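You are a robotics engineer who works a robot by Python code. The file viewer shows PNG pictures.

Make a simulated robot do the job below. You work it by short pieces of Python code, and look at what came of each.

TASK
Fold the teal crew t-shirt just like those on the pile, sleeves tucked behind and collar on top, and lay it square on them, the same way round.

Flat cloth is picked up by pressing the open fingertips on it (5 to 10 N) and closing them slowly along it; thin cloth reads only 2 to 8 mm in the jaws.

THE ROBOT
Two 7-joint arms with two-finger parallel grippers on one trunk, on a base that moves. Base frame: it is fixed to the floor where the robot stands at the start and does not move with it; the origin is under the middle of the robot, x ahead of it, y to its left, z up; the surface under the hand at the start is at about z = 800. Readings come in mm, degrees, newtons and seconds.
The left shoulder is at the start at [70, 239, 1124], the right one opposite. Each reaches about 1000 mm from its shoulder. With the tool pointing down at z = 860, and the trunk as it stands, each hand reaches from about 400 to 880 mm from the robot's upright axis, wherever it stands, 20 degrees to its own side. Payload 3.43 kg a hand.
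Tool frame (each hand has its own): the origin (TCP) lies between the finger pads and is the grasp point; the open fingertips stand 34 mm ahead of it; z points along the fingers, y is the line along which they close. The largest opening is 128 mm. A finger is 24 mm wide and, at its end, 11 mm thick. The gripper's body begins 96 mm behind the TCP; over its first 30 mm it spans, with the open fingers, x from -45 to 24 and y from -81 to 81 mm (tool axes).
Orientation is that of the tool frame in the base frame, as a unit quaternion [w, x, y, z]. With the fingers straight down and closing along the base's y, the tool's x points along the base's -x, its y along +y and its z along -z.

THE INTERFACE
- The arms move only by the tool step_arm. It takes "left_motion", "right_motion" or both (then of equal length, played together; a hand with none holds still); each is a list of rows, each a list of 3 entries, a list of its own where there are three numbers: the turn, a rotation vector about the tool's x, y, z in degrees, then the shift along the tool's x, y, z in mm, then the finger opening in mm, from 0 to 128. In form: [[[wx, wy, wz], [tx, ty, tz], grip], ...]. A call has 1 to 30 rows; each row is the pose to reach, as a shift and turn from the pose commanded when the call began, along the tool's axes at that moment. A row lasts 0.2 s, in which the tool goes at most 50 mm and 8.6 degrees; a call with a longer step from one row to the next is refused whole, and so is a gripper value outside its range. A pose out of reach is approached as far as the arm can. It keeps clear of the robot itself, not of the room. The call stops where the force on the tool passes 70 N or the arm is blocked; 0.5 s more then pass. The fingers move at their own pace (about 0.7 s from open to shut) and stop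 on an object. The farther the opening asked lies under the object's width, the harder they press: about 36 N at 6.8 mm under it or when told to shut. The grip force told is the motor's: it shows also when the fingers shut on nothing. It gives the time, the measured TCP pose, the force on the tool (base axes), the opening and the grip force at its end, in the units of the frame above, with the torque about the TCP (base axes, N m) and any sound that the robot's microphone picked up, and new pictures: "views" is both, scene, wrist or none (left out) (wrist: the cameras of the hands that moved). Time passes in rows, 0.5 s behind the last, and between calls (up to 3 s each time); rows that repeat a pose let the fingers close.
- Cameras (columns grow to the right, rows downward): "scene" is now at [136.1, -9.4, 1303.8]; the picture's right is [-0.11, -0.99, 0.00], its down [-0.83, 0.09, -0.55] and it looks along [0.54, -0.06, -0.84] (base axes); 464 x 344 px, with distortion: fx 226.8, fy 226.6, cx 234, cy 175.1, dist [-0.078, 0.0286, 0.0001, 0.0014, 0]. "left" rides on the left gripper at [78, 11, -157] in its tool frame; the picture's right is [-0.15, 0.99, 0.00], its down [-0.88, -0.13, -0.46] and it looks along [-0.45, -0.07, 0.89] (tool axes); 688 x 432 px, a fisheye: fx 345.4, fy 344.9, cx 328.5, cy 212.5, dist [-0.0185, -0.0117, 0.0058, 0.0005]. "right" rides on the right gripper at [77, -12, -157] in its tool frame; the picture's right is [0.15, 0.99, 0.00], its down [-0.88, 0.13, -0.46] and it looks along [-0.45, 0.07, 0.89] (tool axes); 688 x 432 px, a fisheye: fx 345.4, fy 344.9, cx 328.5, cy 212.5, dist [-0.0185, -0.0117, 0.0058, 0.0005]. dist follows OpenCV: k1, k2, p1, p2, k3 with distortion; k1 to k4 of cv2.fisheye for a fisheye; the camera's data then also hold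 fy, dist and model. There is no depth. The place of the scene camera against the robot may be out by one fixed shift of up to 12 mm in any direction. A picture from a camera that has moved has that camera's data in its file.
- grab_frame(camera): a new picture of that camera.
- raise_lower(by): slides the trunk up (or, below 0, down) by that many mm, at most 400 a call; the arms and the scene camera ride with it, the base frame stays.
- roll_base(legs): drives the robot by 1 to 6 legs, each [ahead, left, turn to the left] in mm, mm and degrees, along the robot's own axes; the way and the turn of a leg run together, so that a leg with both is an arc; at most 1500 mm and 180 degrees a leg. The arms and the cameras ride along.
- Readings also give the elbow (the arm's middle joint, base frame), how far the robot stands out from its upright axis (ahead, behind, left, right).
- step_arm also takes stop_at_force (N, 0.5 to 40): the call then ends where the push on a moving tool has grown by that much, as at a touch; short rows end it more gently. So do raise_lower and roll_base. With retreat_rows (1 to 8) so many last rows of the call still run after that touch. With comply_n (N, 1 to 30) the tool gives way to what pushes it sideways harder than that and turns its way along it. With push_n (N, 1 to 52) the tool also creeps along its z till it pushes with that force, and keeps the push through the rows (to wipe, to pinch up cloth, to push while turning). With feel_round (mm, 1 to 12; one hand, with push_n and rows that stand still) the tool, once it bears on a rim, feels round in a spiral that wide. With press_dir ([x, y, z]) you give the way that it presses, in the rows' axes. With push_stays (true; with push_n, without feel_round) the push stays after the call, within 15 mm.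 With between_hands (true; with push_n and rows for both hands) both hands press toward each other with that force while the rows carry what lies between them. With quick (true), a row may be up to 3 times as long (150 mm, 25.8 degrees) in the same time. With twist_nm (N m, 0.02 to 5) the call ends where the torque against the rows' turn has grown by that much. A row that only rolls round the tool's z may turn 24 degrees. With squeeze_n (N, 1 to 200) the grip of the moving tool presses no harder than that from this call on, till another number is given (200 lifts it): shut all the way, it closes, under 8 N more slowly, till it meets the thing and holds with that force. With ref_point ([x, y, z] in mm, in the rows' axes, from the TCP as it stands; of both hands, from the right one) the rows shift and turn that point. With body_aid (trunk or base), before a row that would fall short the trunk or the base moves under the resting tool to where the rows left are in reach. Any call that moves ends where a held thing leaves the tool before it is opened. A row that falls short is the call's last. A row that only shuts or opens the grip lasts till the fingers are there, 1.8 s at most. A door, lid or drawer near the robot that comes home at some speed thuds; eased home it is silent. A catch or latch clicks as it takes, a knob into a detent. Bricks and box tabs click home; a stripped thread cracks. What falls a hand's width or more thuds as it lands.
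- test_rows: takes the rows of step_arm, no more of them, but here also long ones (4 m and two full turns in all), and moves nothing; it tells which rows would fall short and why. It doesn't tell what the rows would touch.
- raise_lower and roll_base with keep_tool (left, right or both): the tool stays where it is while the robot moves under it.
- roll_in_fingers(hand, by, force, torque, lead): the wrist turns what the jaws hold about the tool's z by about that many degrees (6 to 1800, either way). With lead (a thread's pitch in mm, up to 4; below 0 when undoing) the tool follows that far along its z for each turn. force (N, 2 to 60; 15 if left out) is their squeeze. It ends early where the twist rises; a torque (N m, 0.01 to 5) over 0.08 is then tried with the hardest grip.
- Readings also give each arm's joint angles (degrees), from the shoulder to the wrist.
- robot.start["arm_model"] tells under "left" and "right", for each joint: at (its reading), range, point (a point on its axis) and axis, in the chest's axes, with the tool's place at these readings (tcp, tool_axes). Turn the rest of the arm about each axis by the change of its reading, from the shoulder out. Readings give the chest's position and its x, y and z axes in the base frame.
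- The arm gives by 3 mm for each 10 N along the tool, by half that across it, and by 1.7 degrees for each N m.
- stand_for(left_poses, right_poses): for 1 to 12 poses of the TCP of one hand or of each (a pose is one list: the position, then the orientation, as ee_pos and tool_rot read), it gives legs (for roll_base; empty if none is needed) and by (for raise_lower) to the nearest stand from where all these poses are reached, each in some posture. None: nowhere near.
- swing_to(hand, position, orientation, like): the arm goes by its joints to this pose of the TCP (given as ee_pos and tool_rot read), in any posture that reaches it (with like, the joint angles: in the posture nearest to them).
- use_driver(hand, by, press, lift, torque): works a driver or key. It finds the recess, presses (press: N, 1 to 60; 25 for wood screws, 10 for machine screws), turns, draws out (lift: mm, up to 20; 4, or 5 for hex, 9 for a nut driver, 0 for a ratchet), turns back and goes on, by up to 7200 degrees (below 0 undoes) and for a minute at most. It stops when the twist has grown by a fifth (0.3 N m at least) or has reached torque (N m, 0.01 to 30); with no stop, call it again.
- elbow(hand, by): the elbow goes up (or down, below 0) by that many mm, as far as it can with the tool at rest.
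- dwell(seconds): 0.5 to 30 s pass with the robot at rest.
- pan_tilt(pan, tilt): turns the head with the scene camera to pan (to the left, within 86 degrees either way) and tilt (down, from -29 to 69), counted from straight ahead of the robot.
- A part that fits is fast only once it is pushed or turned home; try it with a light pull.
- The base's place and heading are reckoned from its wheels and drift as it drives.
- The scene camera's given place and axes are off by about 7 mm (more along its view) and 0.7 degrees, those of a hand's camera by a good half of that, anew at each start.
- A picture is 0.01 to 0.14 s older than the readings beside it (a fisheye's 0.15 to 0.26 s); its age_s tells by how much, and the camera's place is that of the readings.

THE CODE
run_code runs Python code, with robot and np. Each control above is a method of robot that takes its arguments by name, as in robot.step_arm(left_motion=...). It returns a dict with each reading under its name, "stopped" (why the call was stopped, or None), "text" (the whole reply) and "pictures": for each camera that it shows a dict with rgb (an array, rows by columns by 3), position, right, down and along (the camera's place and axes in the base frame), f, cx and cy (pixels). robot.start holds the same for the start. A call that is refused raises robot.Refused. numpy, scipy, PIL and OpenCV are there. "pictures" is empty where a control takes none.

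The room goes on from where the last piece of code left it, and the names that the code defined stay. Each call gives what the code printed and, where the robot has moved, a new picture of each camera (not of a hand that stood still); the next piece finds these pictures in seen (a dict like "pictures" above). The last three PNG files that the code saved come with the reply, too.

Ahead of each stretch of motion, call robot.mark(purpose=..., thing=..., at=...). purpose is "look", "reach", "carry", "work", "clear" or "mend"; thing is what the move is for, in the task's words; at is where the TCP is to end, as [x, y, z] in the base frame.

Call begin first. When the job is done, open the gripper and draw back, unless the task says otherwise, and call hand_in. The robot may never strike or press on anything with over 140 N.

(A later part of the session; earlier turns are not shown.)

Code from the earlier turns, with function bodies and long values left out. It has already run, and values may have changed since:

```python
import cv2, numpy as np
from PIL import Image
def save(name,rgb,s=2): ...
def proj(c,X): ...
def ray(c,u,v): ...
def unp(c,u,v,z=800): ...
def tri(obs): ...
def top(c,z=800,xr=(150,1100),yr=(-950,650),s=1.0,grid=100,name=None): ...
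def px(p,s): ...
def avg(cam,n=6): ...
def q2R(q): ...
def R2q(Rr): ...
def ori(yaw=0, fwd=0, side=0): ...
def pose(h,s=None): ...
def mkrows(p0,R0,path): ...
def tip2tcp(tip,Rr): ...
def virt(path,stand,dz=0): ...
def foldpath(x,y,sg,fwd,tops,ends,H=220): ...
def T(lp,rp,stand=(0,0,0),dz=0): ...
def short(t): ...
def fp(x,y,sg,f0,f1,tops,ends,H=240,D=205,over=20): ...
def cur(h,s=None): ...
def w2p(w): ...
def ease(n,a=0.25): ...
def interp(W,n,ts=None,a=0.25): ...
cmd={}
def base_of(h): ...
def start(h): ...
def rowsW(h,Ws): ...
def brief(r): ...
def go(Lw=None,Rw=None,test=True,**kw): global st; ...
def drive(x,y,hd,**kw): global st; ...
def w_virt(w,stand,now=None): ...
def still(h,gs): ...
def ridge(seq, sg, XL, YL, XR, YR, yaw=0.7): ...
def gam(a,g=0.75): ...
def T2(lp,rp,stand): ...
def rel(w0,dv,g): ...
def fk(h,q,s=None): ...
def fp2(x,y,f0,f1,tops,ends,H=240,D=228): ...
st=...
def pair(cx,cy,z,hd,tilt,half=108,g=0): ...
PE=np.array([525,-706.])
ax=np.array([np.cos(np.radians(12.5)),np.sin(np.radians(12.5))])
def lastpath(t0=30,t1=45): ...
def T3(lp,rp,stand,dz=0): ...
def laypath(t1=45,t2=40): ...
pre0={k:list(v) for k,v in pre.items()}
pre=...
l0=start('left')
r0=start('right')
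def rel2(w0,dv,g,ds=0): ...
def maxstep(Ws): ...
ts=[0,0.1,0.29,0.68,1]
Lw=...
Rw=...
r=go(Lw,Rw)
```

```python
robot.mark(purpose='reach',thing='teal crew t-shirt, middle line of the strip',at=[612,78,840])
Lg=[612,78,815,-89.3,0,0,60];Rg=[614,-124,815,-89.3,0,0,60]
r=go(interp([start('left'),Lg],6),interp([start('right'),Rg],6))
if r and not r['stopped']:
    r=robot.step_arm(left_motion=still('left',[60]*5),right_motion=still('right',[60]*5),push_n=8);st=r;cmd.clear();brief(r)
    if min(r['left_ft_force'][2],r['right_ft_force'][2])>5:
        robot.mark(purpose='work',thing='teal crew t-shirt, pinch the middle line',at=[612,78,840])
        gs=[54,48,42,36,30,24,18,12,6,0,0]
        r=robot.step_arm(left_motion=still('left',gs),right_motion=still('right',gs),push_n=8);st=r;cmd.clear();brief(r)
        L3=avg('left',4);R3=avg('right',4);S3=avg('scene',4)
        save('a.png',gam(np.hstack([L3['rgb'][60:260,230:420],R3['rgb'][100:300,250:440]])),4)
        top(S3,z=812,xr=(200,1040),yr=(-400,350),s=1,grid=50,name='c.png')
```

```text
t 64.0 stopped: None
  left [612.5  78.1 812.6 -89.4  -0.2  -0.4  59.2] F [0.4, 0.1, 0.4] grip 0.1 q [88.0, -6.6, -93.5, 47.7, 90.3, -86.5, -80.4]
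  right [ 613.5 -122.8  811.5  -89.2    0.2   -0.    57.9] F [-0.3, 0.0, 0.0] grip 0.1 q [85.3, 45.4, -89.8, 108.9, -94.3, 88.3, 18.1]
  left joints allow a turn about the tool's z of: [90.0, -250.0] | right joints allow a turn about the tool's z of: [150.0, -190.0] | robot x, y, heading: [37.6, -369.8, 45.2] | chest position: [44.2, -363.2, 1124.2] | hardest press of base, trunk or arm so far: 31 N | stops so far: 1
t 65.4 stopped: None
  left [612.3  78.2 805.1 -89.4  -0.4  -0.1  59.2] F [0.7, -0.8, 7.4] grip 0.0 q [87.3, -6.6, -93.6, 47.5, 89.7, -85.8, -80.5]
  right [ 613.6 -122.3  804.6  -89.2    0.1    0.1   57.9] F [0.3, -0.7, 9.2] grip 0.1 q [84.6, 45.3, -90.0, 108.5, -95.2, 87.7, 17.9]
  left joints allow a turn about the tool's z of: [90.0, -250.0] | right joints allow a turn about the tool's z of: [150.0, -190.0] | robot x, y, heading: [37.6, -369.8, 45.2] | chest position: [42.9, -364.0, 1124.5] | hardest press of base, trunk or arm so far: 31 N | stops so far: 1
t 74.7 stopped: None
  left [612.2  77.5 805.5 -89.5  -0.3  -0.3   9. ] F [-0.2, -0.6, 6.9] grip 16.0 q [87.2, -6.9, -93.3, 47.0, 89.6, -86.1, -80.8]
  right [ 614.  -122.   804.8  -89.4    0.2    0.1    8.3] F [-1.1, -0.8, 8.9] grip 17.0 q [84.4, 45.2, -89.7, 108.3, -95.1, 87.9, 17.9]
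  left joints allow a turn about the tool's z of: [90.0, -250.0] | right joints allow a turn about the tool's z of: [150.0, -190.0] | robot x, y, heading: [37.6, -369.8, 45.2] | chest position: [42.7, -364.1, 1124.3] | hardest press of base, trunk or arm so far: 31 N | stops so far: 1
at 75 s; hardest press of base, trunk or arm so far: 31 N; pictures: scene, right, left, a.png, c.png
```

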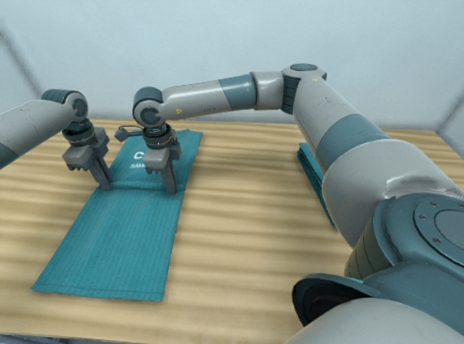

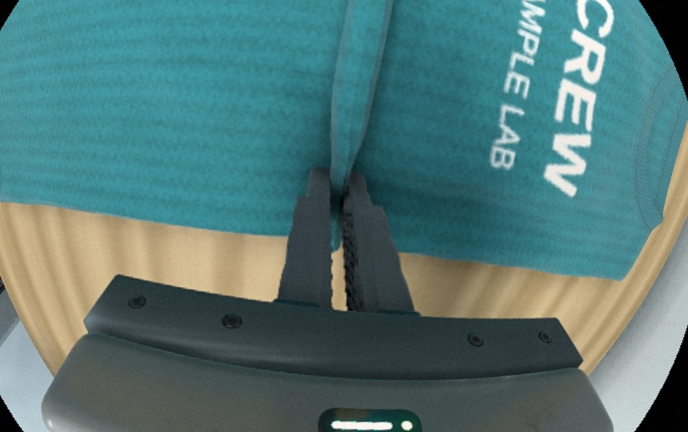

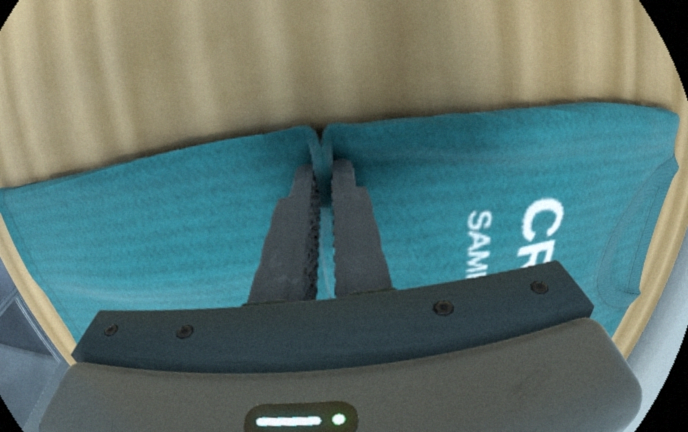

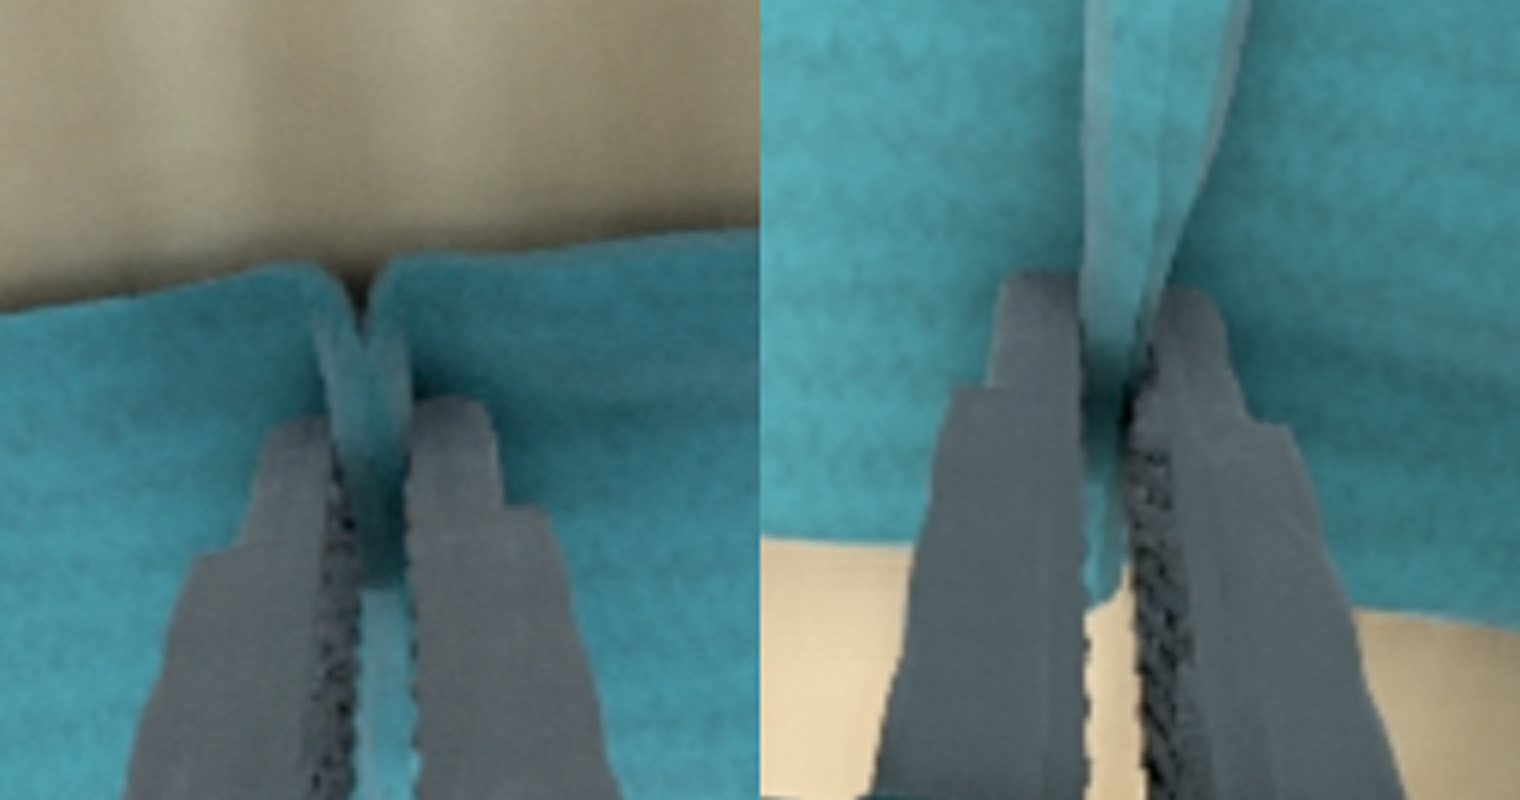

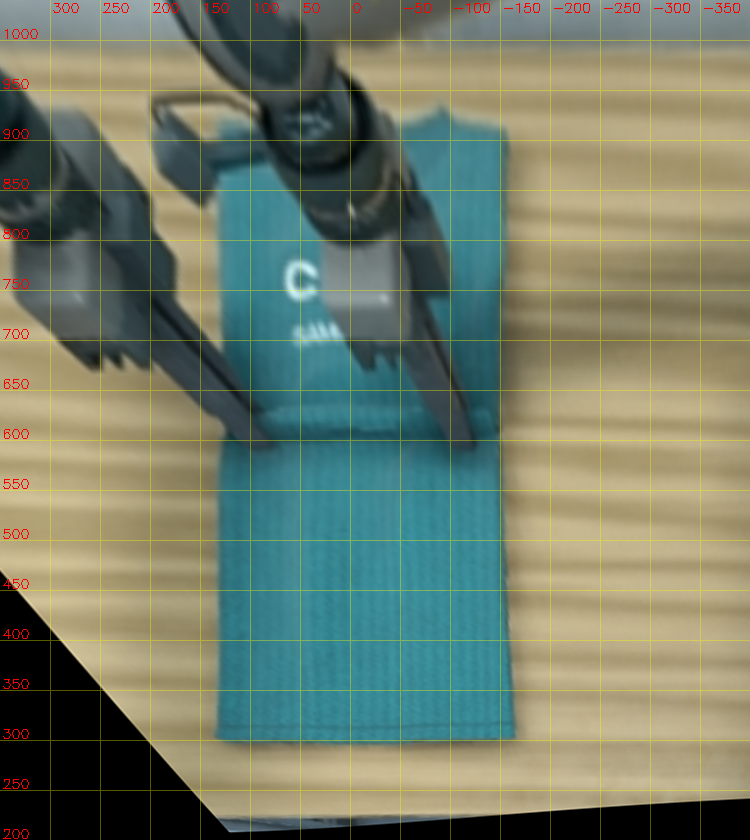

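```python
robot.mark(purpose='carry',thing='teal crew t-shirt, lift by the middle line so it hangs halved',at=[595,78,1270])
HALF=100
def pairs(seq):
    ps=[pair(*s,half=HALF) for s in seq];return np.array([p[0] for p in ps]),np.array([p[1] for p in ps])
seq=interp([[613,-22.3,805,0.5,0],[613,-22.3,840,0.5,0],[613,-22.3,1000,0.5,10],[613,-22.3,1140,0.5,22],[613,-22.3,1238,0.5,28]],26,a=0.3)
Lw,Rw=pairs(seq)
r=go(Lw,Rw);print(st['left_elbow'],st['right_elbow'])
```

```text
t 80.4 stopped: None
  left [ 611.    78.5 1234.4  -89.3   -0.    28.     8.6] F [1.4, -0.5, 0.8] grip 15.0 q [115.3, 4.5, -74.2, 59.3, 96.5, -90.1, -74.9]
  right [ 614.4 -122.8 1234.2  -89.8   -0.3   27.8    8. ] F [0.0, -1.4, -1.6] grip 16.5 q [144.5, 30.6, -110.6, 99.3, -71.1, 100.9, 13.1]
  left joints allow a turn about the tool's z of: [90.0, -250.0] | right joints allow a turn about the tool's z of: [170.0, -180.0] | robot x, y, heading: [37.6, -369.8, 45.2] | chest position: [43.2, -363.0, 1122.5] | hardest press of base, trunk or arm so far: 31 N | stops so far: 1
[187.0, 128.0, 1315.0] [558.0, -454.0, 1429.0]
at 81 s; hardest press of base, trunk or arm so far: 31 N; pictures: scene, right, left
```

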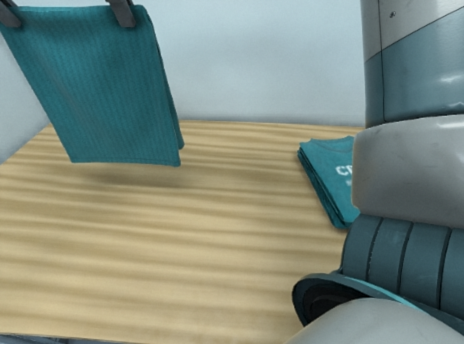

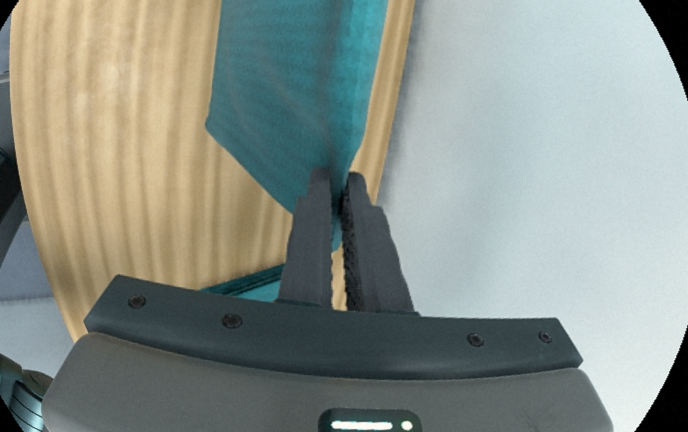

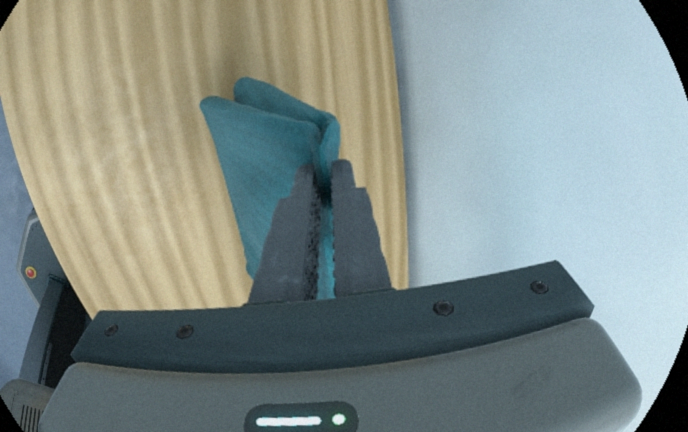

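```python
L7=avg('left',4);R7=avg('right',4);S7=avg('scene',4)
save('a.png',gam(S7['rgb'][0:200,0:230]),5)
save('b.png',gam(np.hstack([L7['rgb'][50:300,180:400],R7['rgb'][0:250,180:400]])),3)
print('hem L',tri([(S7,72,162),(L7,202,101)]))
print('hem R',tri([(S7,180,166),(R7,206,125)]))
for y in (105,115,125):
    for n,(u,v) in {'hemL':(202,101),'shL':(240,80)}.items():
        d=ray(L7,u,v);print(n,y,L7['position']+d*(y-L7['position'][1])/d[1])
for n,(u,v) in {'hemR':(180,166),'shR':(183,147)}.items():
    for z in (900,920): print(n,unp(S7,u,v,z))
```

```text
hem L (array([579.6, 125.1, 937.3]), [array([ 1.2, -0.8]), array([-2.3, -1. ])])
hem R (array([ 589.7, -160.9,  926.9]), [array([ 0.5, -0.3]), array([-0.6, -0.9])])
hemL 105 [611.6 105.  677. ]
shL 105 [855.  105.   12.4]
hemL 115 [595.4 115.  821.4]
shL 115 [790.7 115.  288.1]
hemL 125 [579.2 125.  965.8]
shL 125 [726.4 125.  563.9]
hemR [ 616.6 -148.8  900. ]
hemR [ 595.6 -157.   920. ]
shR [ 699.6 -138.8  900. ]
shR [ 674.6 -147.5  920. ]
at 81 s; hardest press of base, trunk or arm so far: 31 N; pictures: a.png, b.png
```

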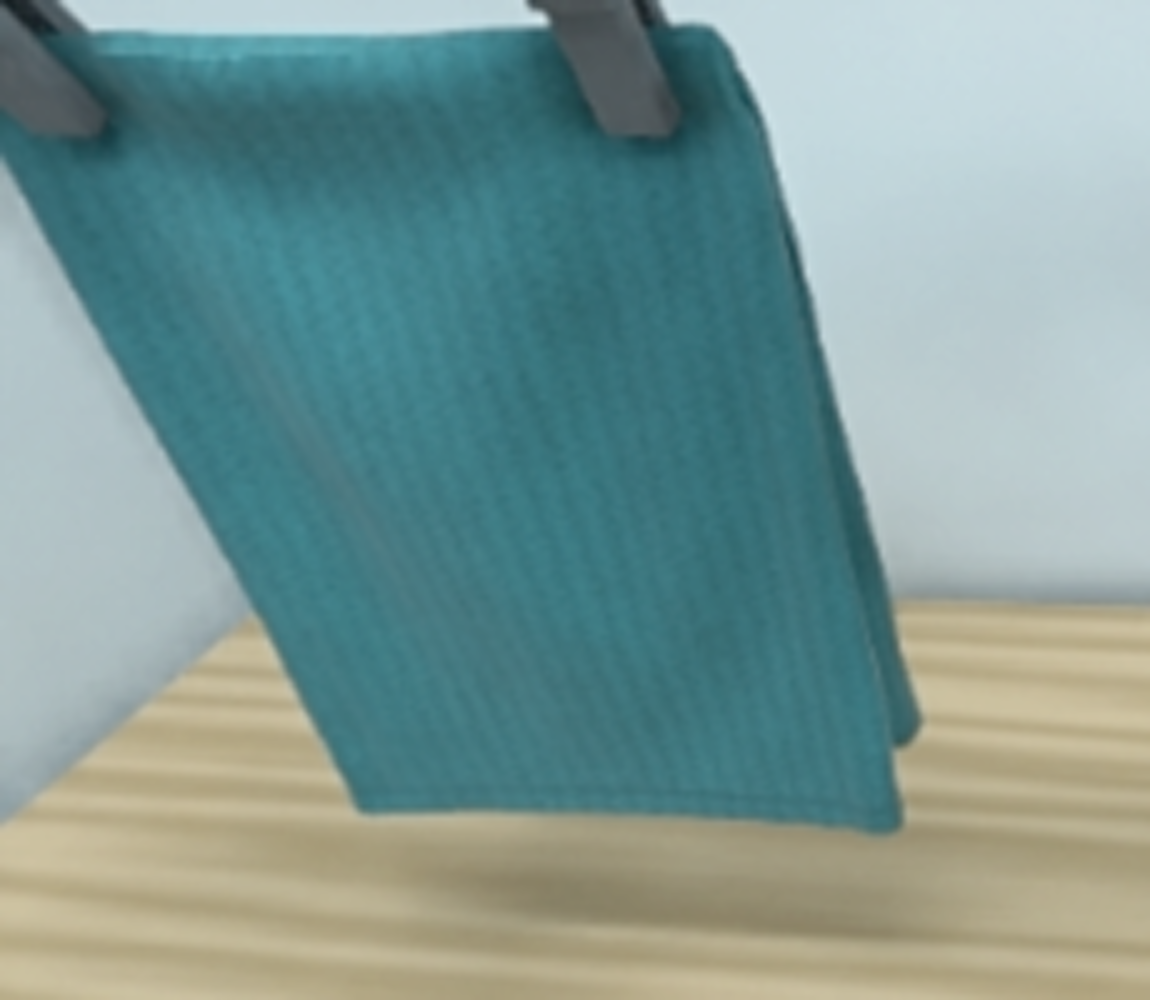

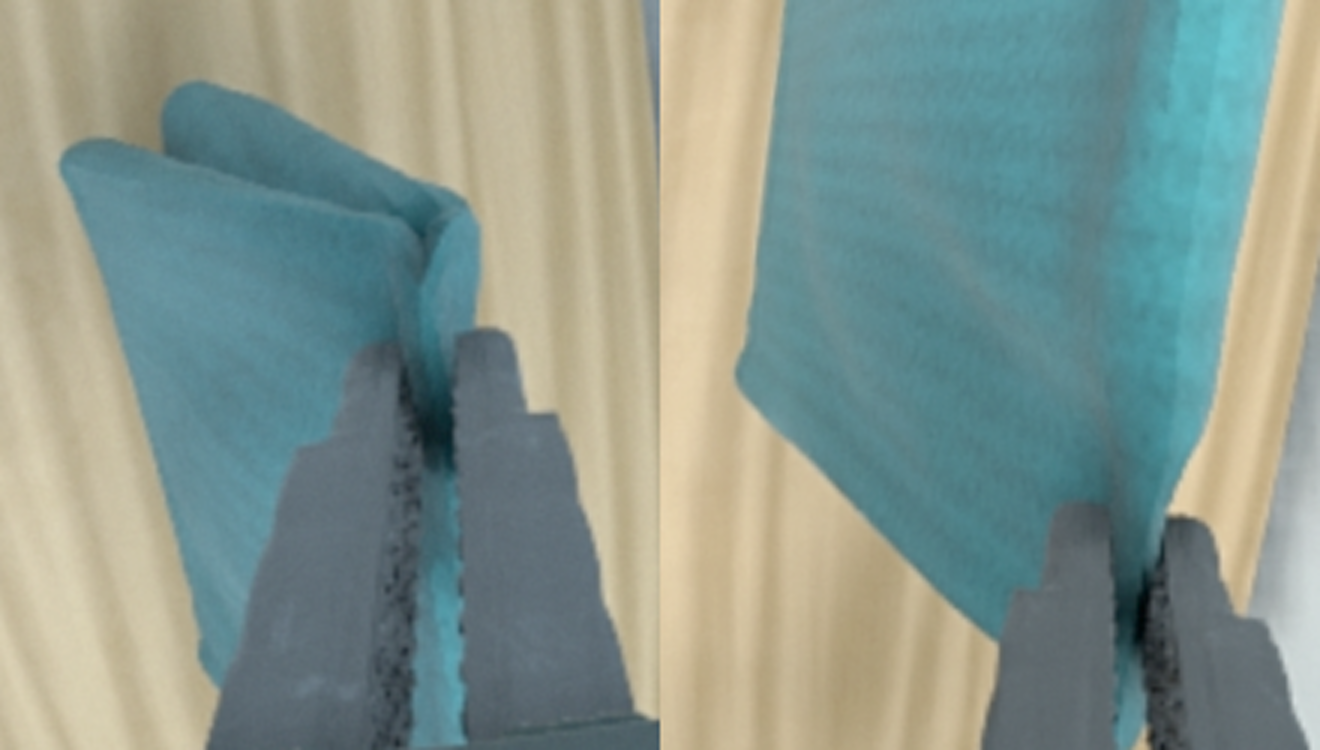

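```python
robot.mark(purpose='carry',thing='teal crew t-shirt, to the pile',at=[720,-600,1268])
r=drive(30,-375,-11)
r=robot.pan_tilt(pan=-14,tilt=45);st=r;print(st['left_elbow'],st['right_elbow'])
L8=avg('left',4);R8=avg('right',4);S8=avg('scene',4)
save('a.png',S8['rgb'],3)
```

```text
t 84.2 stopped: None
  left [ 725.3 -577.1 1234.3 -143.7    0.    28.     8.3] F [0.8, -1.9, 0.6] grip 13.8 q [115.3, 4.6, -74.2, 59.4, 96.5, -90.0, -74.8]
  right [ 563.2 -697.2 1233.9 -144.    -0.2   27.9    8. ] F [-0.9, -0.8, -1.2] grip 15.8 q [144.6, 30.7, -110.6, 99.5, -71.2, 100.9, 13.1]
  robot x, y, heading: [31.9, -372.4, -9.3] | chest position: [35.7, -372.6, 1122.5] | hardest press of base, trunk or arm so far: 31 N | stops so far: 1
[518.0, -203.0, 1315.0] [261.0, -845.0, 1429.0]
at 89 s; hardest press of base, trunk or arm so far: 31 N; pictures: scene, right, left, a.png
```

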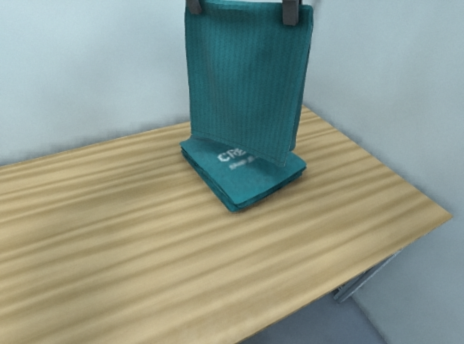

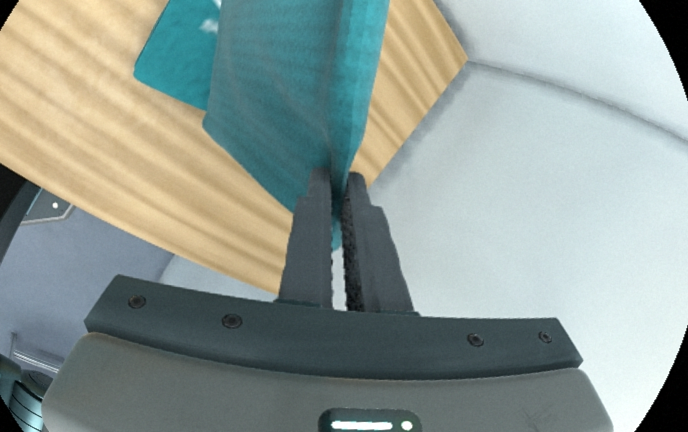

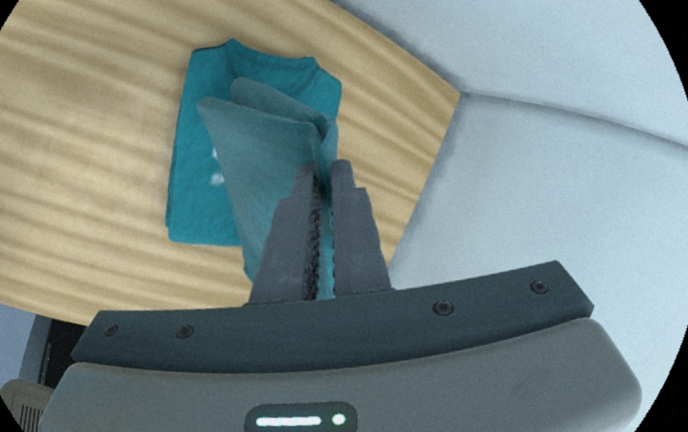

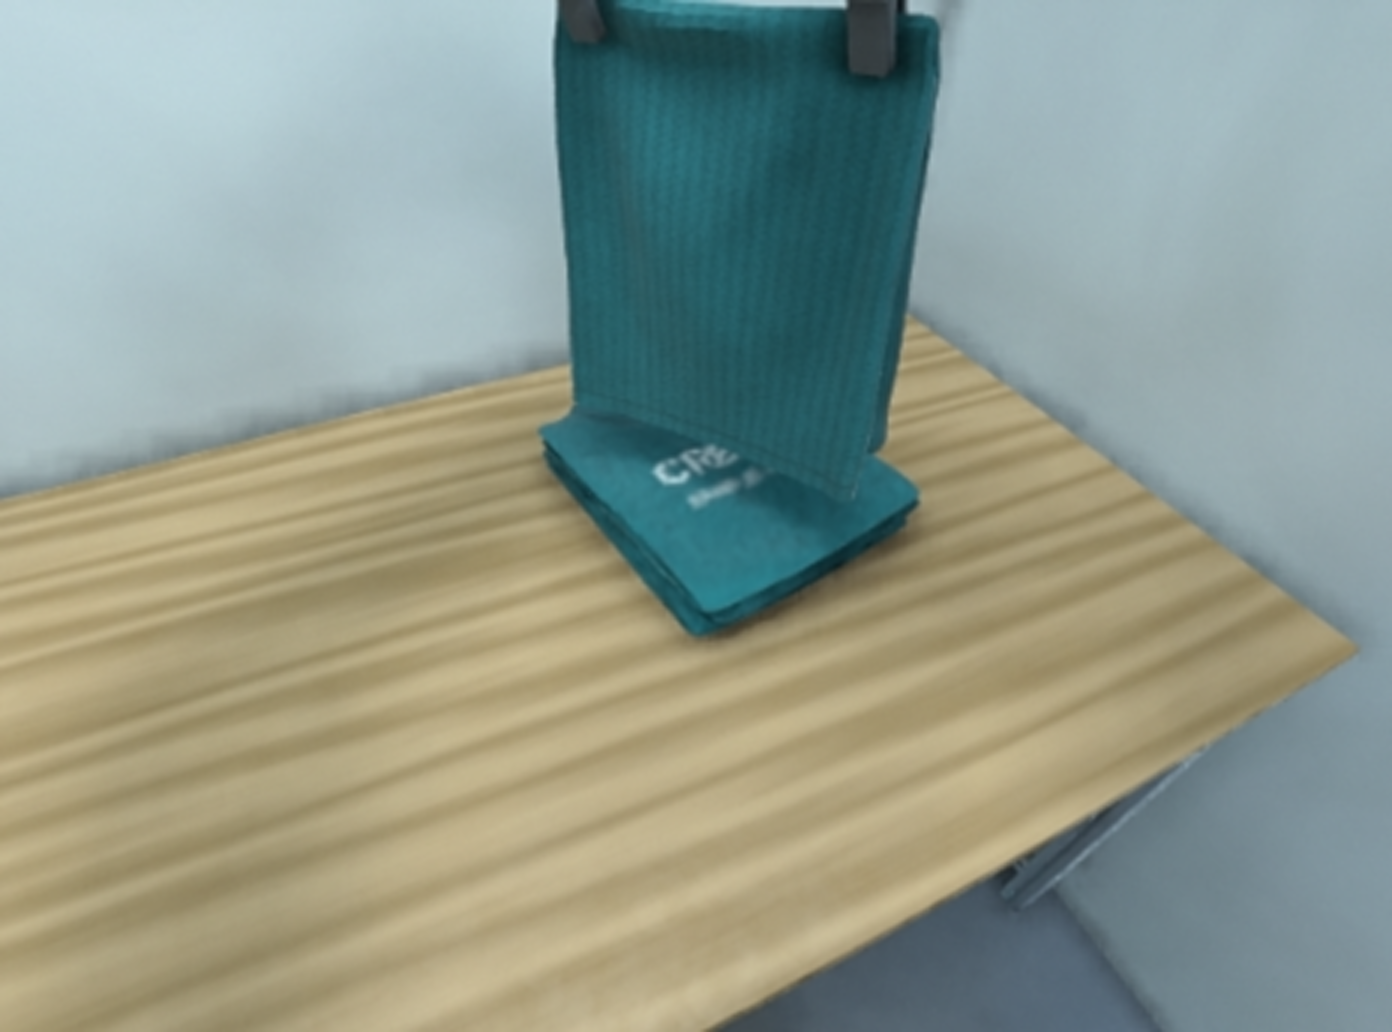

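```python
Image.fromarray(np.hstack([top(c,z=843,xr=(450,950),yr=(-900,-430),s=1.1,grid=50) for c in (S8,L8,R8)])).save('a.png')
save('b.png',gam(L8['rgb'][20:270,150:360]),4)
save('c.png',gam(S8['rgb'][125:220,170:320]),8)
print('far-left',tri([(S8,180,143.5),(L8,192,52)]))
print('near-left',tri([(S8,236,203.5),(L8,170,240)]))
print('near-right',tri([(S8,305.5,165),(R8,135,75)]))
print('table corner',tri([(S8,303,104),(L8,461,93),(R8,468,60)]),unp(L8,461,93,800),unp(R8,468,60,800),unp(S8,452,216,800))
```

```text
far-left (array([ 810.9, -491.4,  852.1]), [array([ 0.1, -0. ]), array([-0.3, -0.2])])
near-left (array([ 505.8, -566.9,  847.9]), [array([ 0.4, -0.2]), array([-0.6, -0.3])])
near-right (array([ 475. , -629.3, 1004.7]), [array([-35.6,  -5.9]), array([11.7, 62.9])])
table corner (array([ 1084.7, -1204.2,   716.7]), [array([-2.9,  0.4]), array([ 2.2, -0.6]), array([-1.1,  4.9])]) [ 1037.4 -1108.3   800. ] [ 1032.6 -1119.    800. ] [  251.9 -1127.6   800. ]
at 89 s; hardest press of base, trunk or arm so far: 31 N; pictures: a.png, b.png, c.png
```

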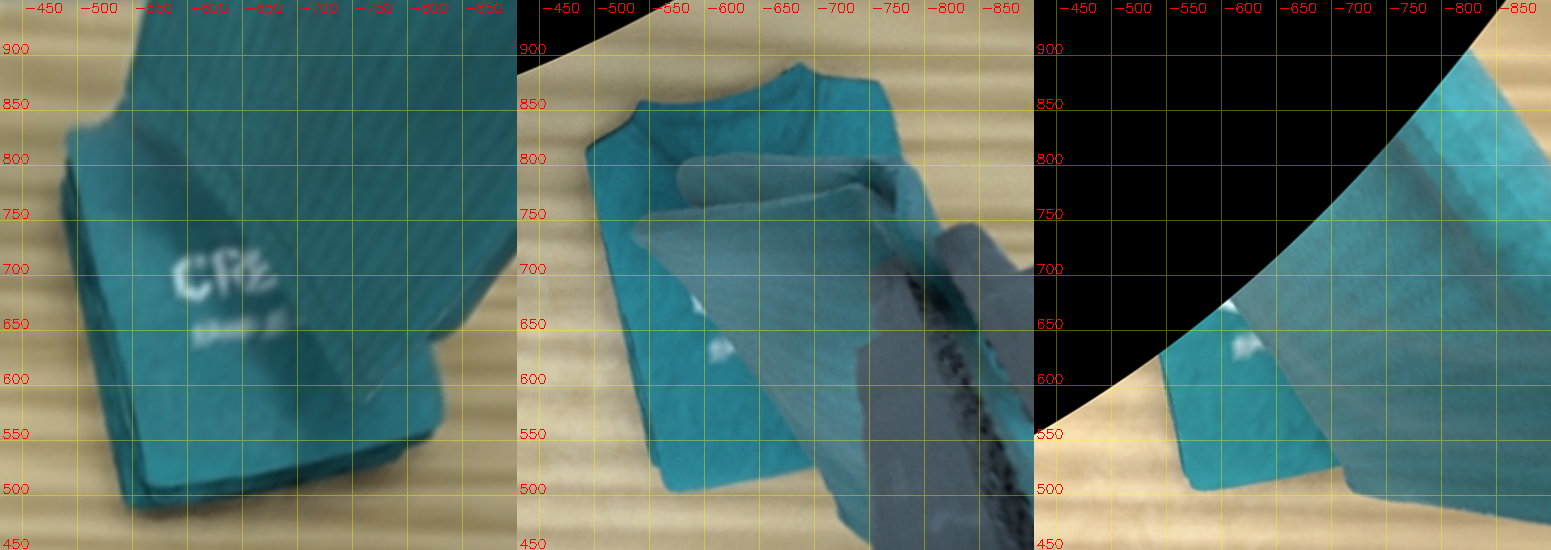

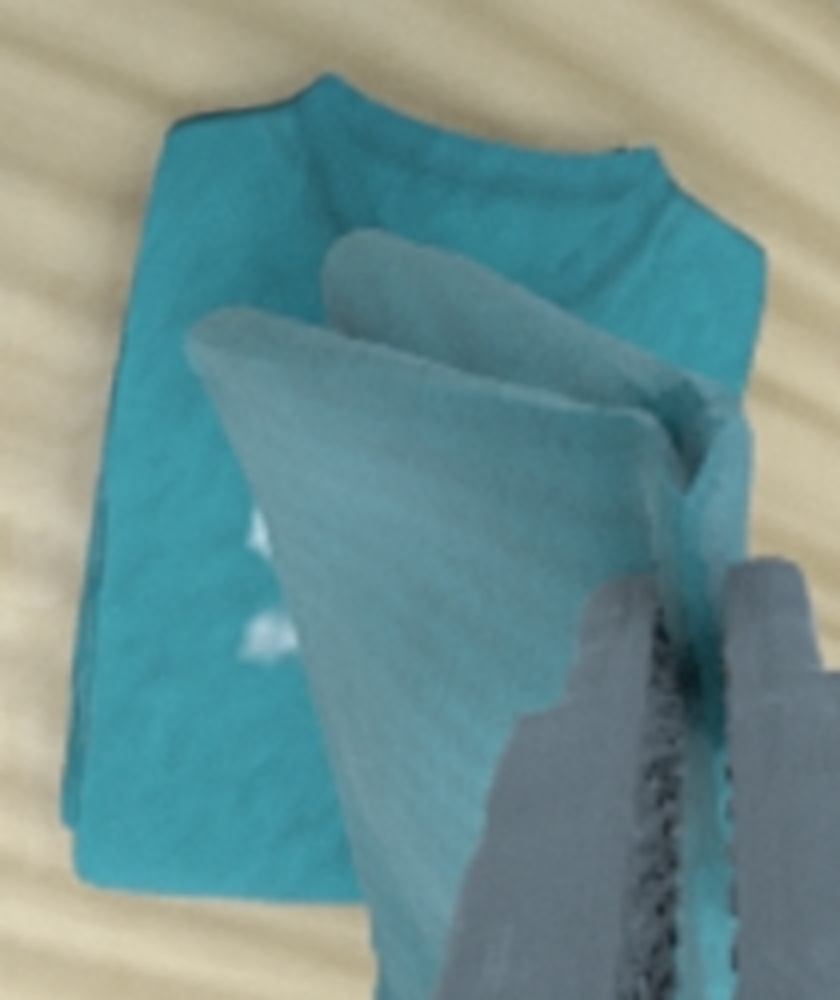

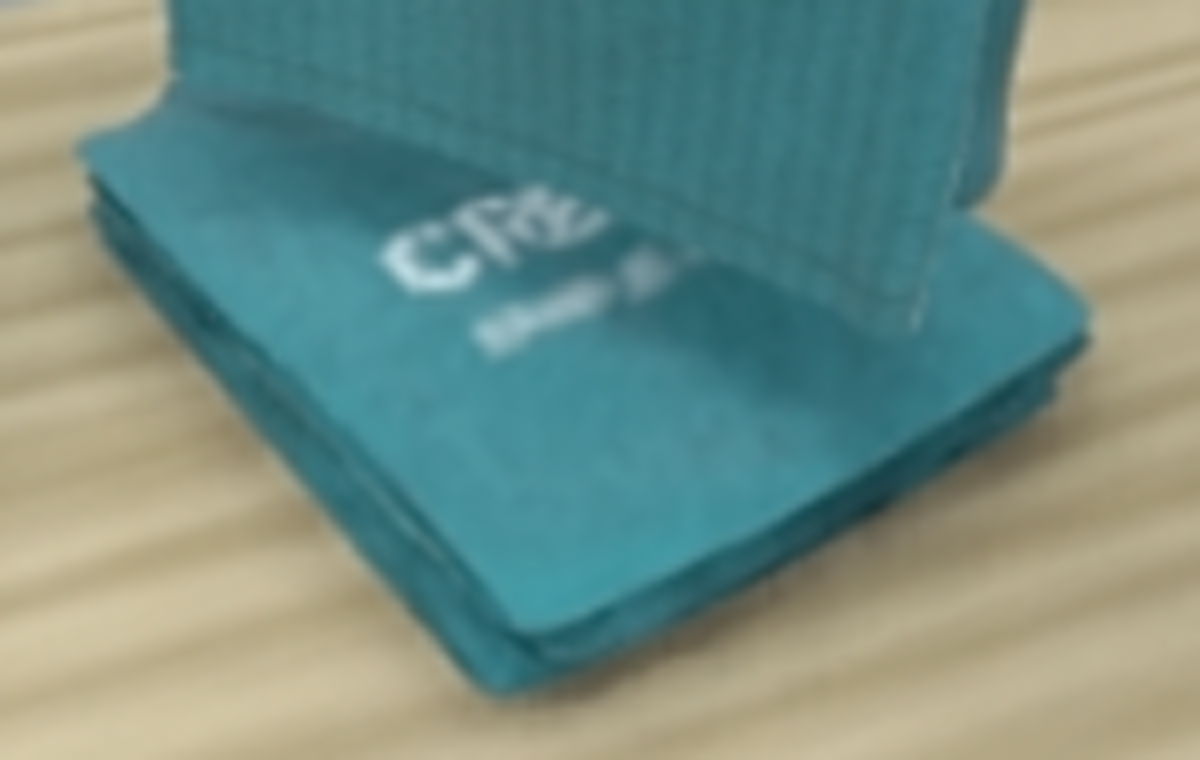

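```python
PE=np.array([530,-696.]);HD=12.7;ax=np.array([np.cos(np.radians(HD)),np.sin(np.radians(HD))]);ZP=849
def al(seq): return [[*(PE+ax*a),ZP+h,HD,t] for a,h,t in seq]
l0=cur('left');r0=cur('right');c0=(l0+r0)/2;print(c0,np.degrees(np.arctan2(*(l0-r0)[[1,0]]))-90,np.linalg.norm(l0[:3]-r0[:3]))
s0=[c0[0],c0[1],1237,c0[3]+90,28]
carry=interp([s0,[790,-630,1230,-10,38],al([[372,356,45]])[0]],20,ts=[0,0.6,1],a=0.35)
lay=interp(al([[372,356,45],[369,322,45],[346,299,45],[298,277,45],[200,195,45],[100,105,45],[48,52,45],[20,22,45]]),28,a=0.22)
rel_=al([[12,28,45],[-12,52,42],[-20,110,30]])
Lw,Rw=pairs(np.vstack([carry[1::3],carry[-1:],lay[1::2],rel_]))
t=robot.test_rows(left_motion=rowsW('left',Lw),right_motion=rowsW('right',Rw))['text'];print(len(Lw),t)
Lc,Rc=pairs(carry);print(maxstep(Lc),maxstep(Rc))
```

```text
[ 644.5 -636.8 1234.1 -143.9   -0.1   28.     8.2] -53.43145375928359 201.81583603314618
25 every row is in reach
(np.float64(11.453238416307926), np.float64(5.441079795236131)) (np.float64(25.772119964982323), np.float64(5.441079795236131))
at 89 s; hardest press of base, trunk or arm so far: 31 N; pictures: scene
```

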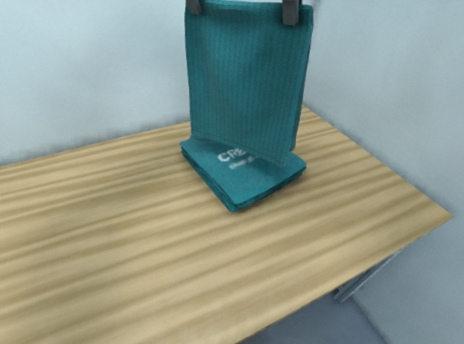

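```python
print('wall foot',unp(S8,353,297,0),unp(S8,388,340,0))
robot.mark(purpose='carry',thing='teal crew t-shirt, square over the far edge of the pile',at=[847,-522,1229])
r=go(Lc,Rc);print(st['left_elbow'],st['right_elbow'])
L9=avg('left',4);R9=avg('right',4);S9=avg('scene',4)
save('a.png',gam(S9['rgb'][0:230,130:340]),5)
Image.fromarray(np.hstack([top(c,z=849,xr=(450,1000),yr=(-900,-430),s=1.1,grid=50) for c in (S9,L9,R9)])).save('b.png')
```

```text
wall foot [  255.9 -1160.4     0. ] [   32.3 -1177.1     0. ]
t 93.9 stopped: None
  left [ 870.9 -515.6 1204.7  -77.3   -0.    44.8    8. ] F [-1.2, -0.8, -1.6] grip 13.1 q [115.8, -6.0, -92.7, 45.4, 69.1, -89.7, -20.0]
  right [ 915.1 -711.2 1205.4  -77.4    0.1   45.3    8. ] F [0.2, -1.4, -0.4] grip 15.5 q [114.3, 23.2, -95.3, 48.2, -79.8, 62.6, -85.2]
  left joints allow a turn about the tool's z of: [150.0, -200.0] | right joints allow a turn about the tool's z of: [260.0, -80.0] | robot x, y, heading: [31.9, -372.4, -9.3] | chest position: [36.9, -372.8, 1123.4] | hardest press of base, trunk or arm so far: 31 N | stops so far: 1
[502.0, -281.0, 1307.0] [408.0, -814.0, 1288.0]
at 94 s; hardest press of base, trunk or arm so far: 31 N; pictures: scene, right, left, a.png, b.png
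```

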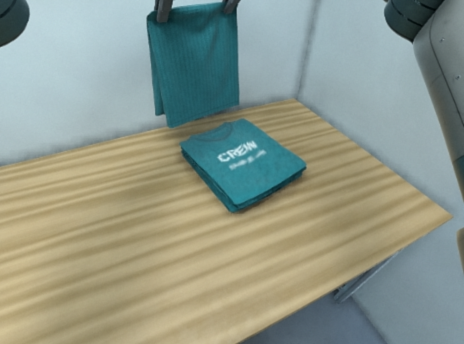

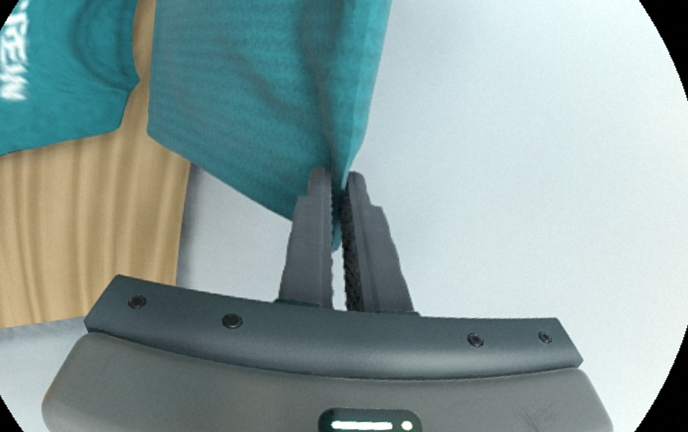

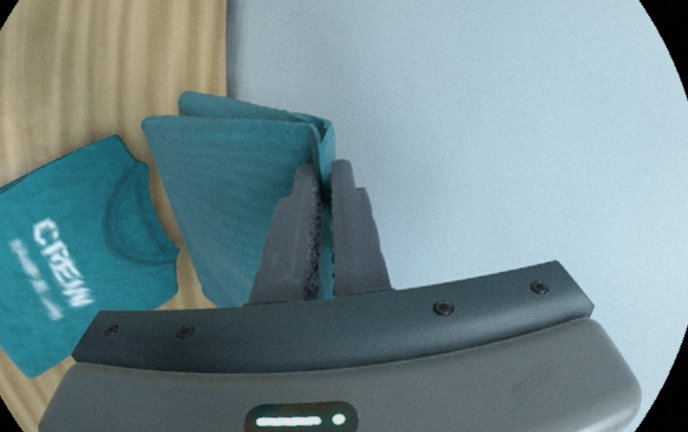

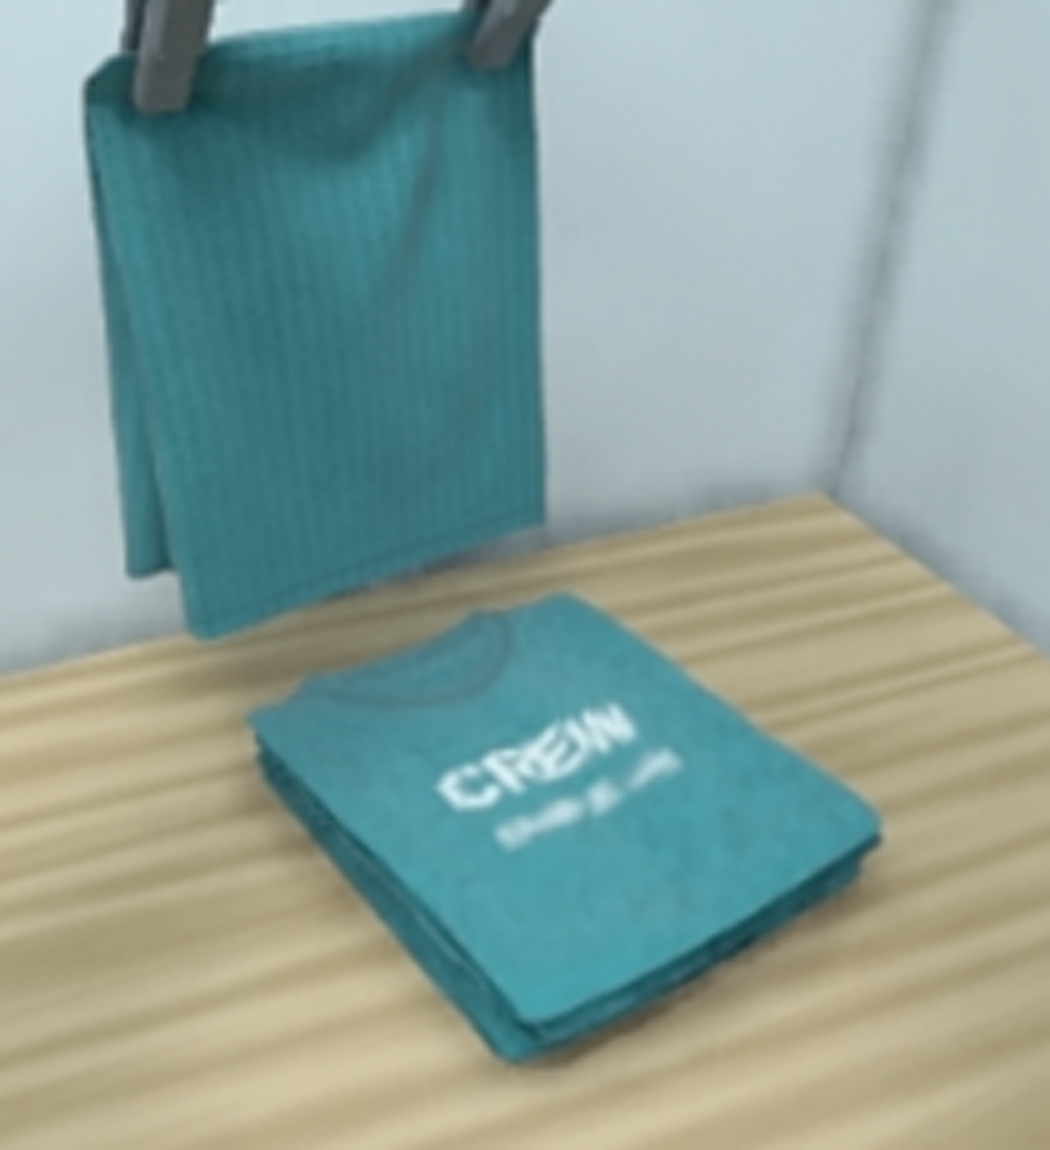

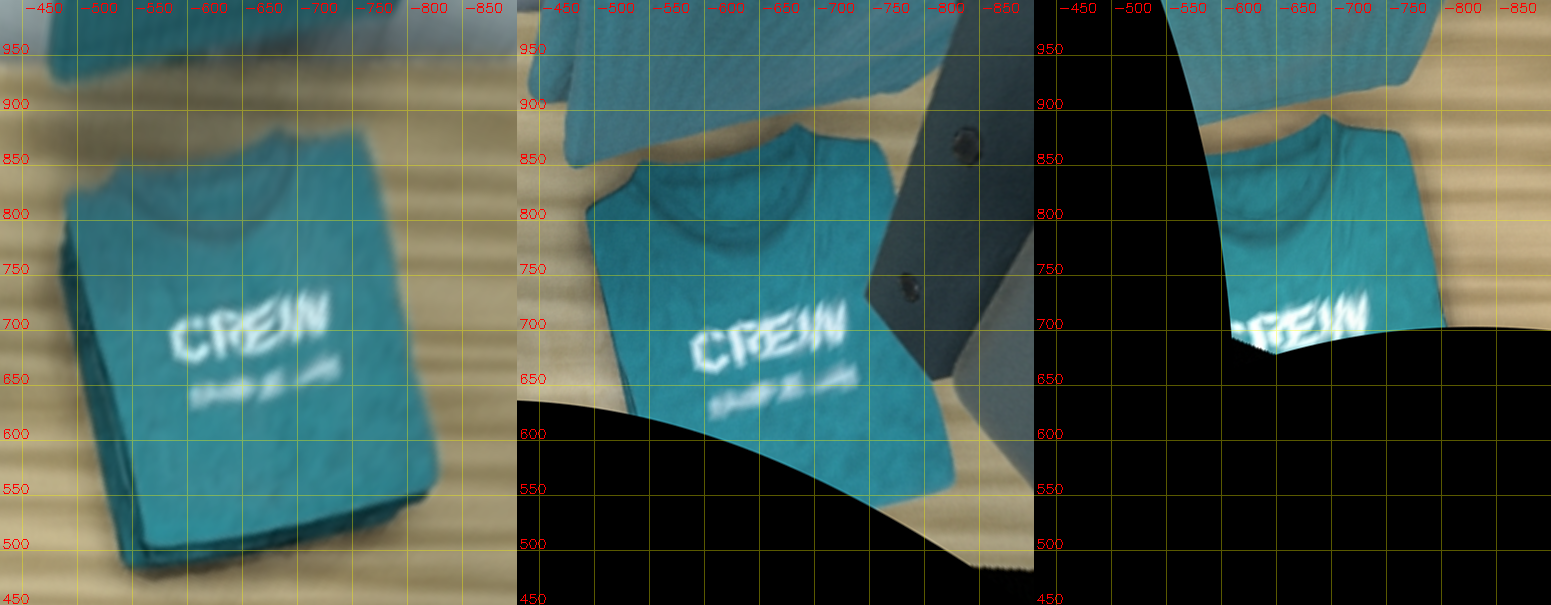

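```python
def pa(p): 
    d=np.array(p[:2])-PE;return np.round([d@ax,d@[-ax[1],ax[0]],p[2]-ZP],1)
print('hemL',pa(tri([(S9,170,127),(L9,144,123)])[0]),'hemR',pa(tri([(S9,238.5,104),(R9,148,132)])[0]),'shL',pa(tri([(S9,156,115),(L9,181,96)])[0]))
for p in [(504,-566),(558,-828),(810,-492),(877,-760),(857,-542),(890,-686)]: print(pa([*p,849]))
robot.mark(purpose='carry',thing='teal crew t-shirt, lay it halved on the pile',at=[505,-600,895])
lay1=interp(al([[372,356,45],[367,323,45],[344,300,45],[296,278,45],[215,208,45]]),13,a=0.25)
r=go(*pairs(lay1));print(st['left_elbow'],st['right_elbow'])
L9=avg('left',3);R9=avg('right',3);S9=avg('scene',3)
save('a.png',gam(S9['rgb'][20:230,130:340]),5)
save('b.png',gam(np.hstack([L9['rgb'][0:300,100:400],R9['rgb'][0:300,100:400]])),2.5)
```

```text
hemL [349.  146.2  58.2] hemR [ 359.3 -140.8   45.5] shL [396.8 167.   87.9]
[  3.2 132.5   0. ]
[  -1.7 -134.9    0. ]
[318.  137.5   0. ]
[ 324.4 -138.7    0. ]
[352.9  78.3   0. ]
[353.4 -69.4   0. ]
t 98.0 stopped: None
  left [ 717.4 -550.8 1056.5  -77.1    0.1   45.     8. ] F [-1.0, -1.4, -1.1] grip 13.6 q [110.4, -1.6, -96.0, 86.9, 67.8, -99.0, 16.8]
  right [ 761.6 -746.  1057.2  -77.4    0.1   45.3    8. ] F [1.1, -1.1, -0.7] grip 15.2 q [113.1, 50.6, -103.9, 99.6, -98.6, 51.7, -56.4]
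  left joints allow a turn about the tool's z of: [190.0, -160.0] | right joints allow a turn about the tool's z of: [230.0, -110.0] | robot x, y, heading: [31.9, -372.4, -9.3] | chest position: [35.9, -373.5, 1122.7] | hardest press of base, trunk or arm so far: 31 N | stops so far: 1
[528.0, -252.0, 1269.0] [286.0, -969.0, 1232.0]
at 103 s; hardest press of base, trunk or arm so far: 31 N; pictures: scene, right, left, a.png, b.png
```

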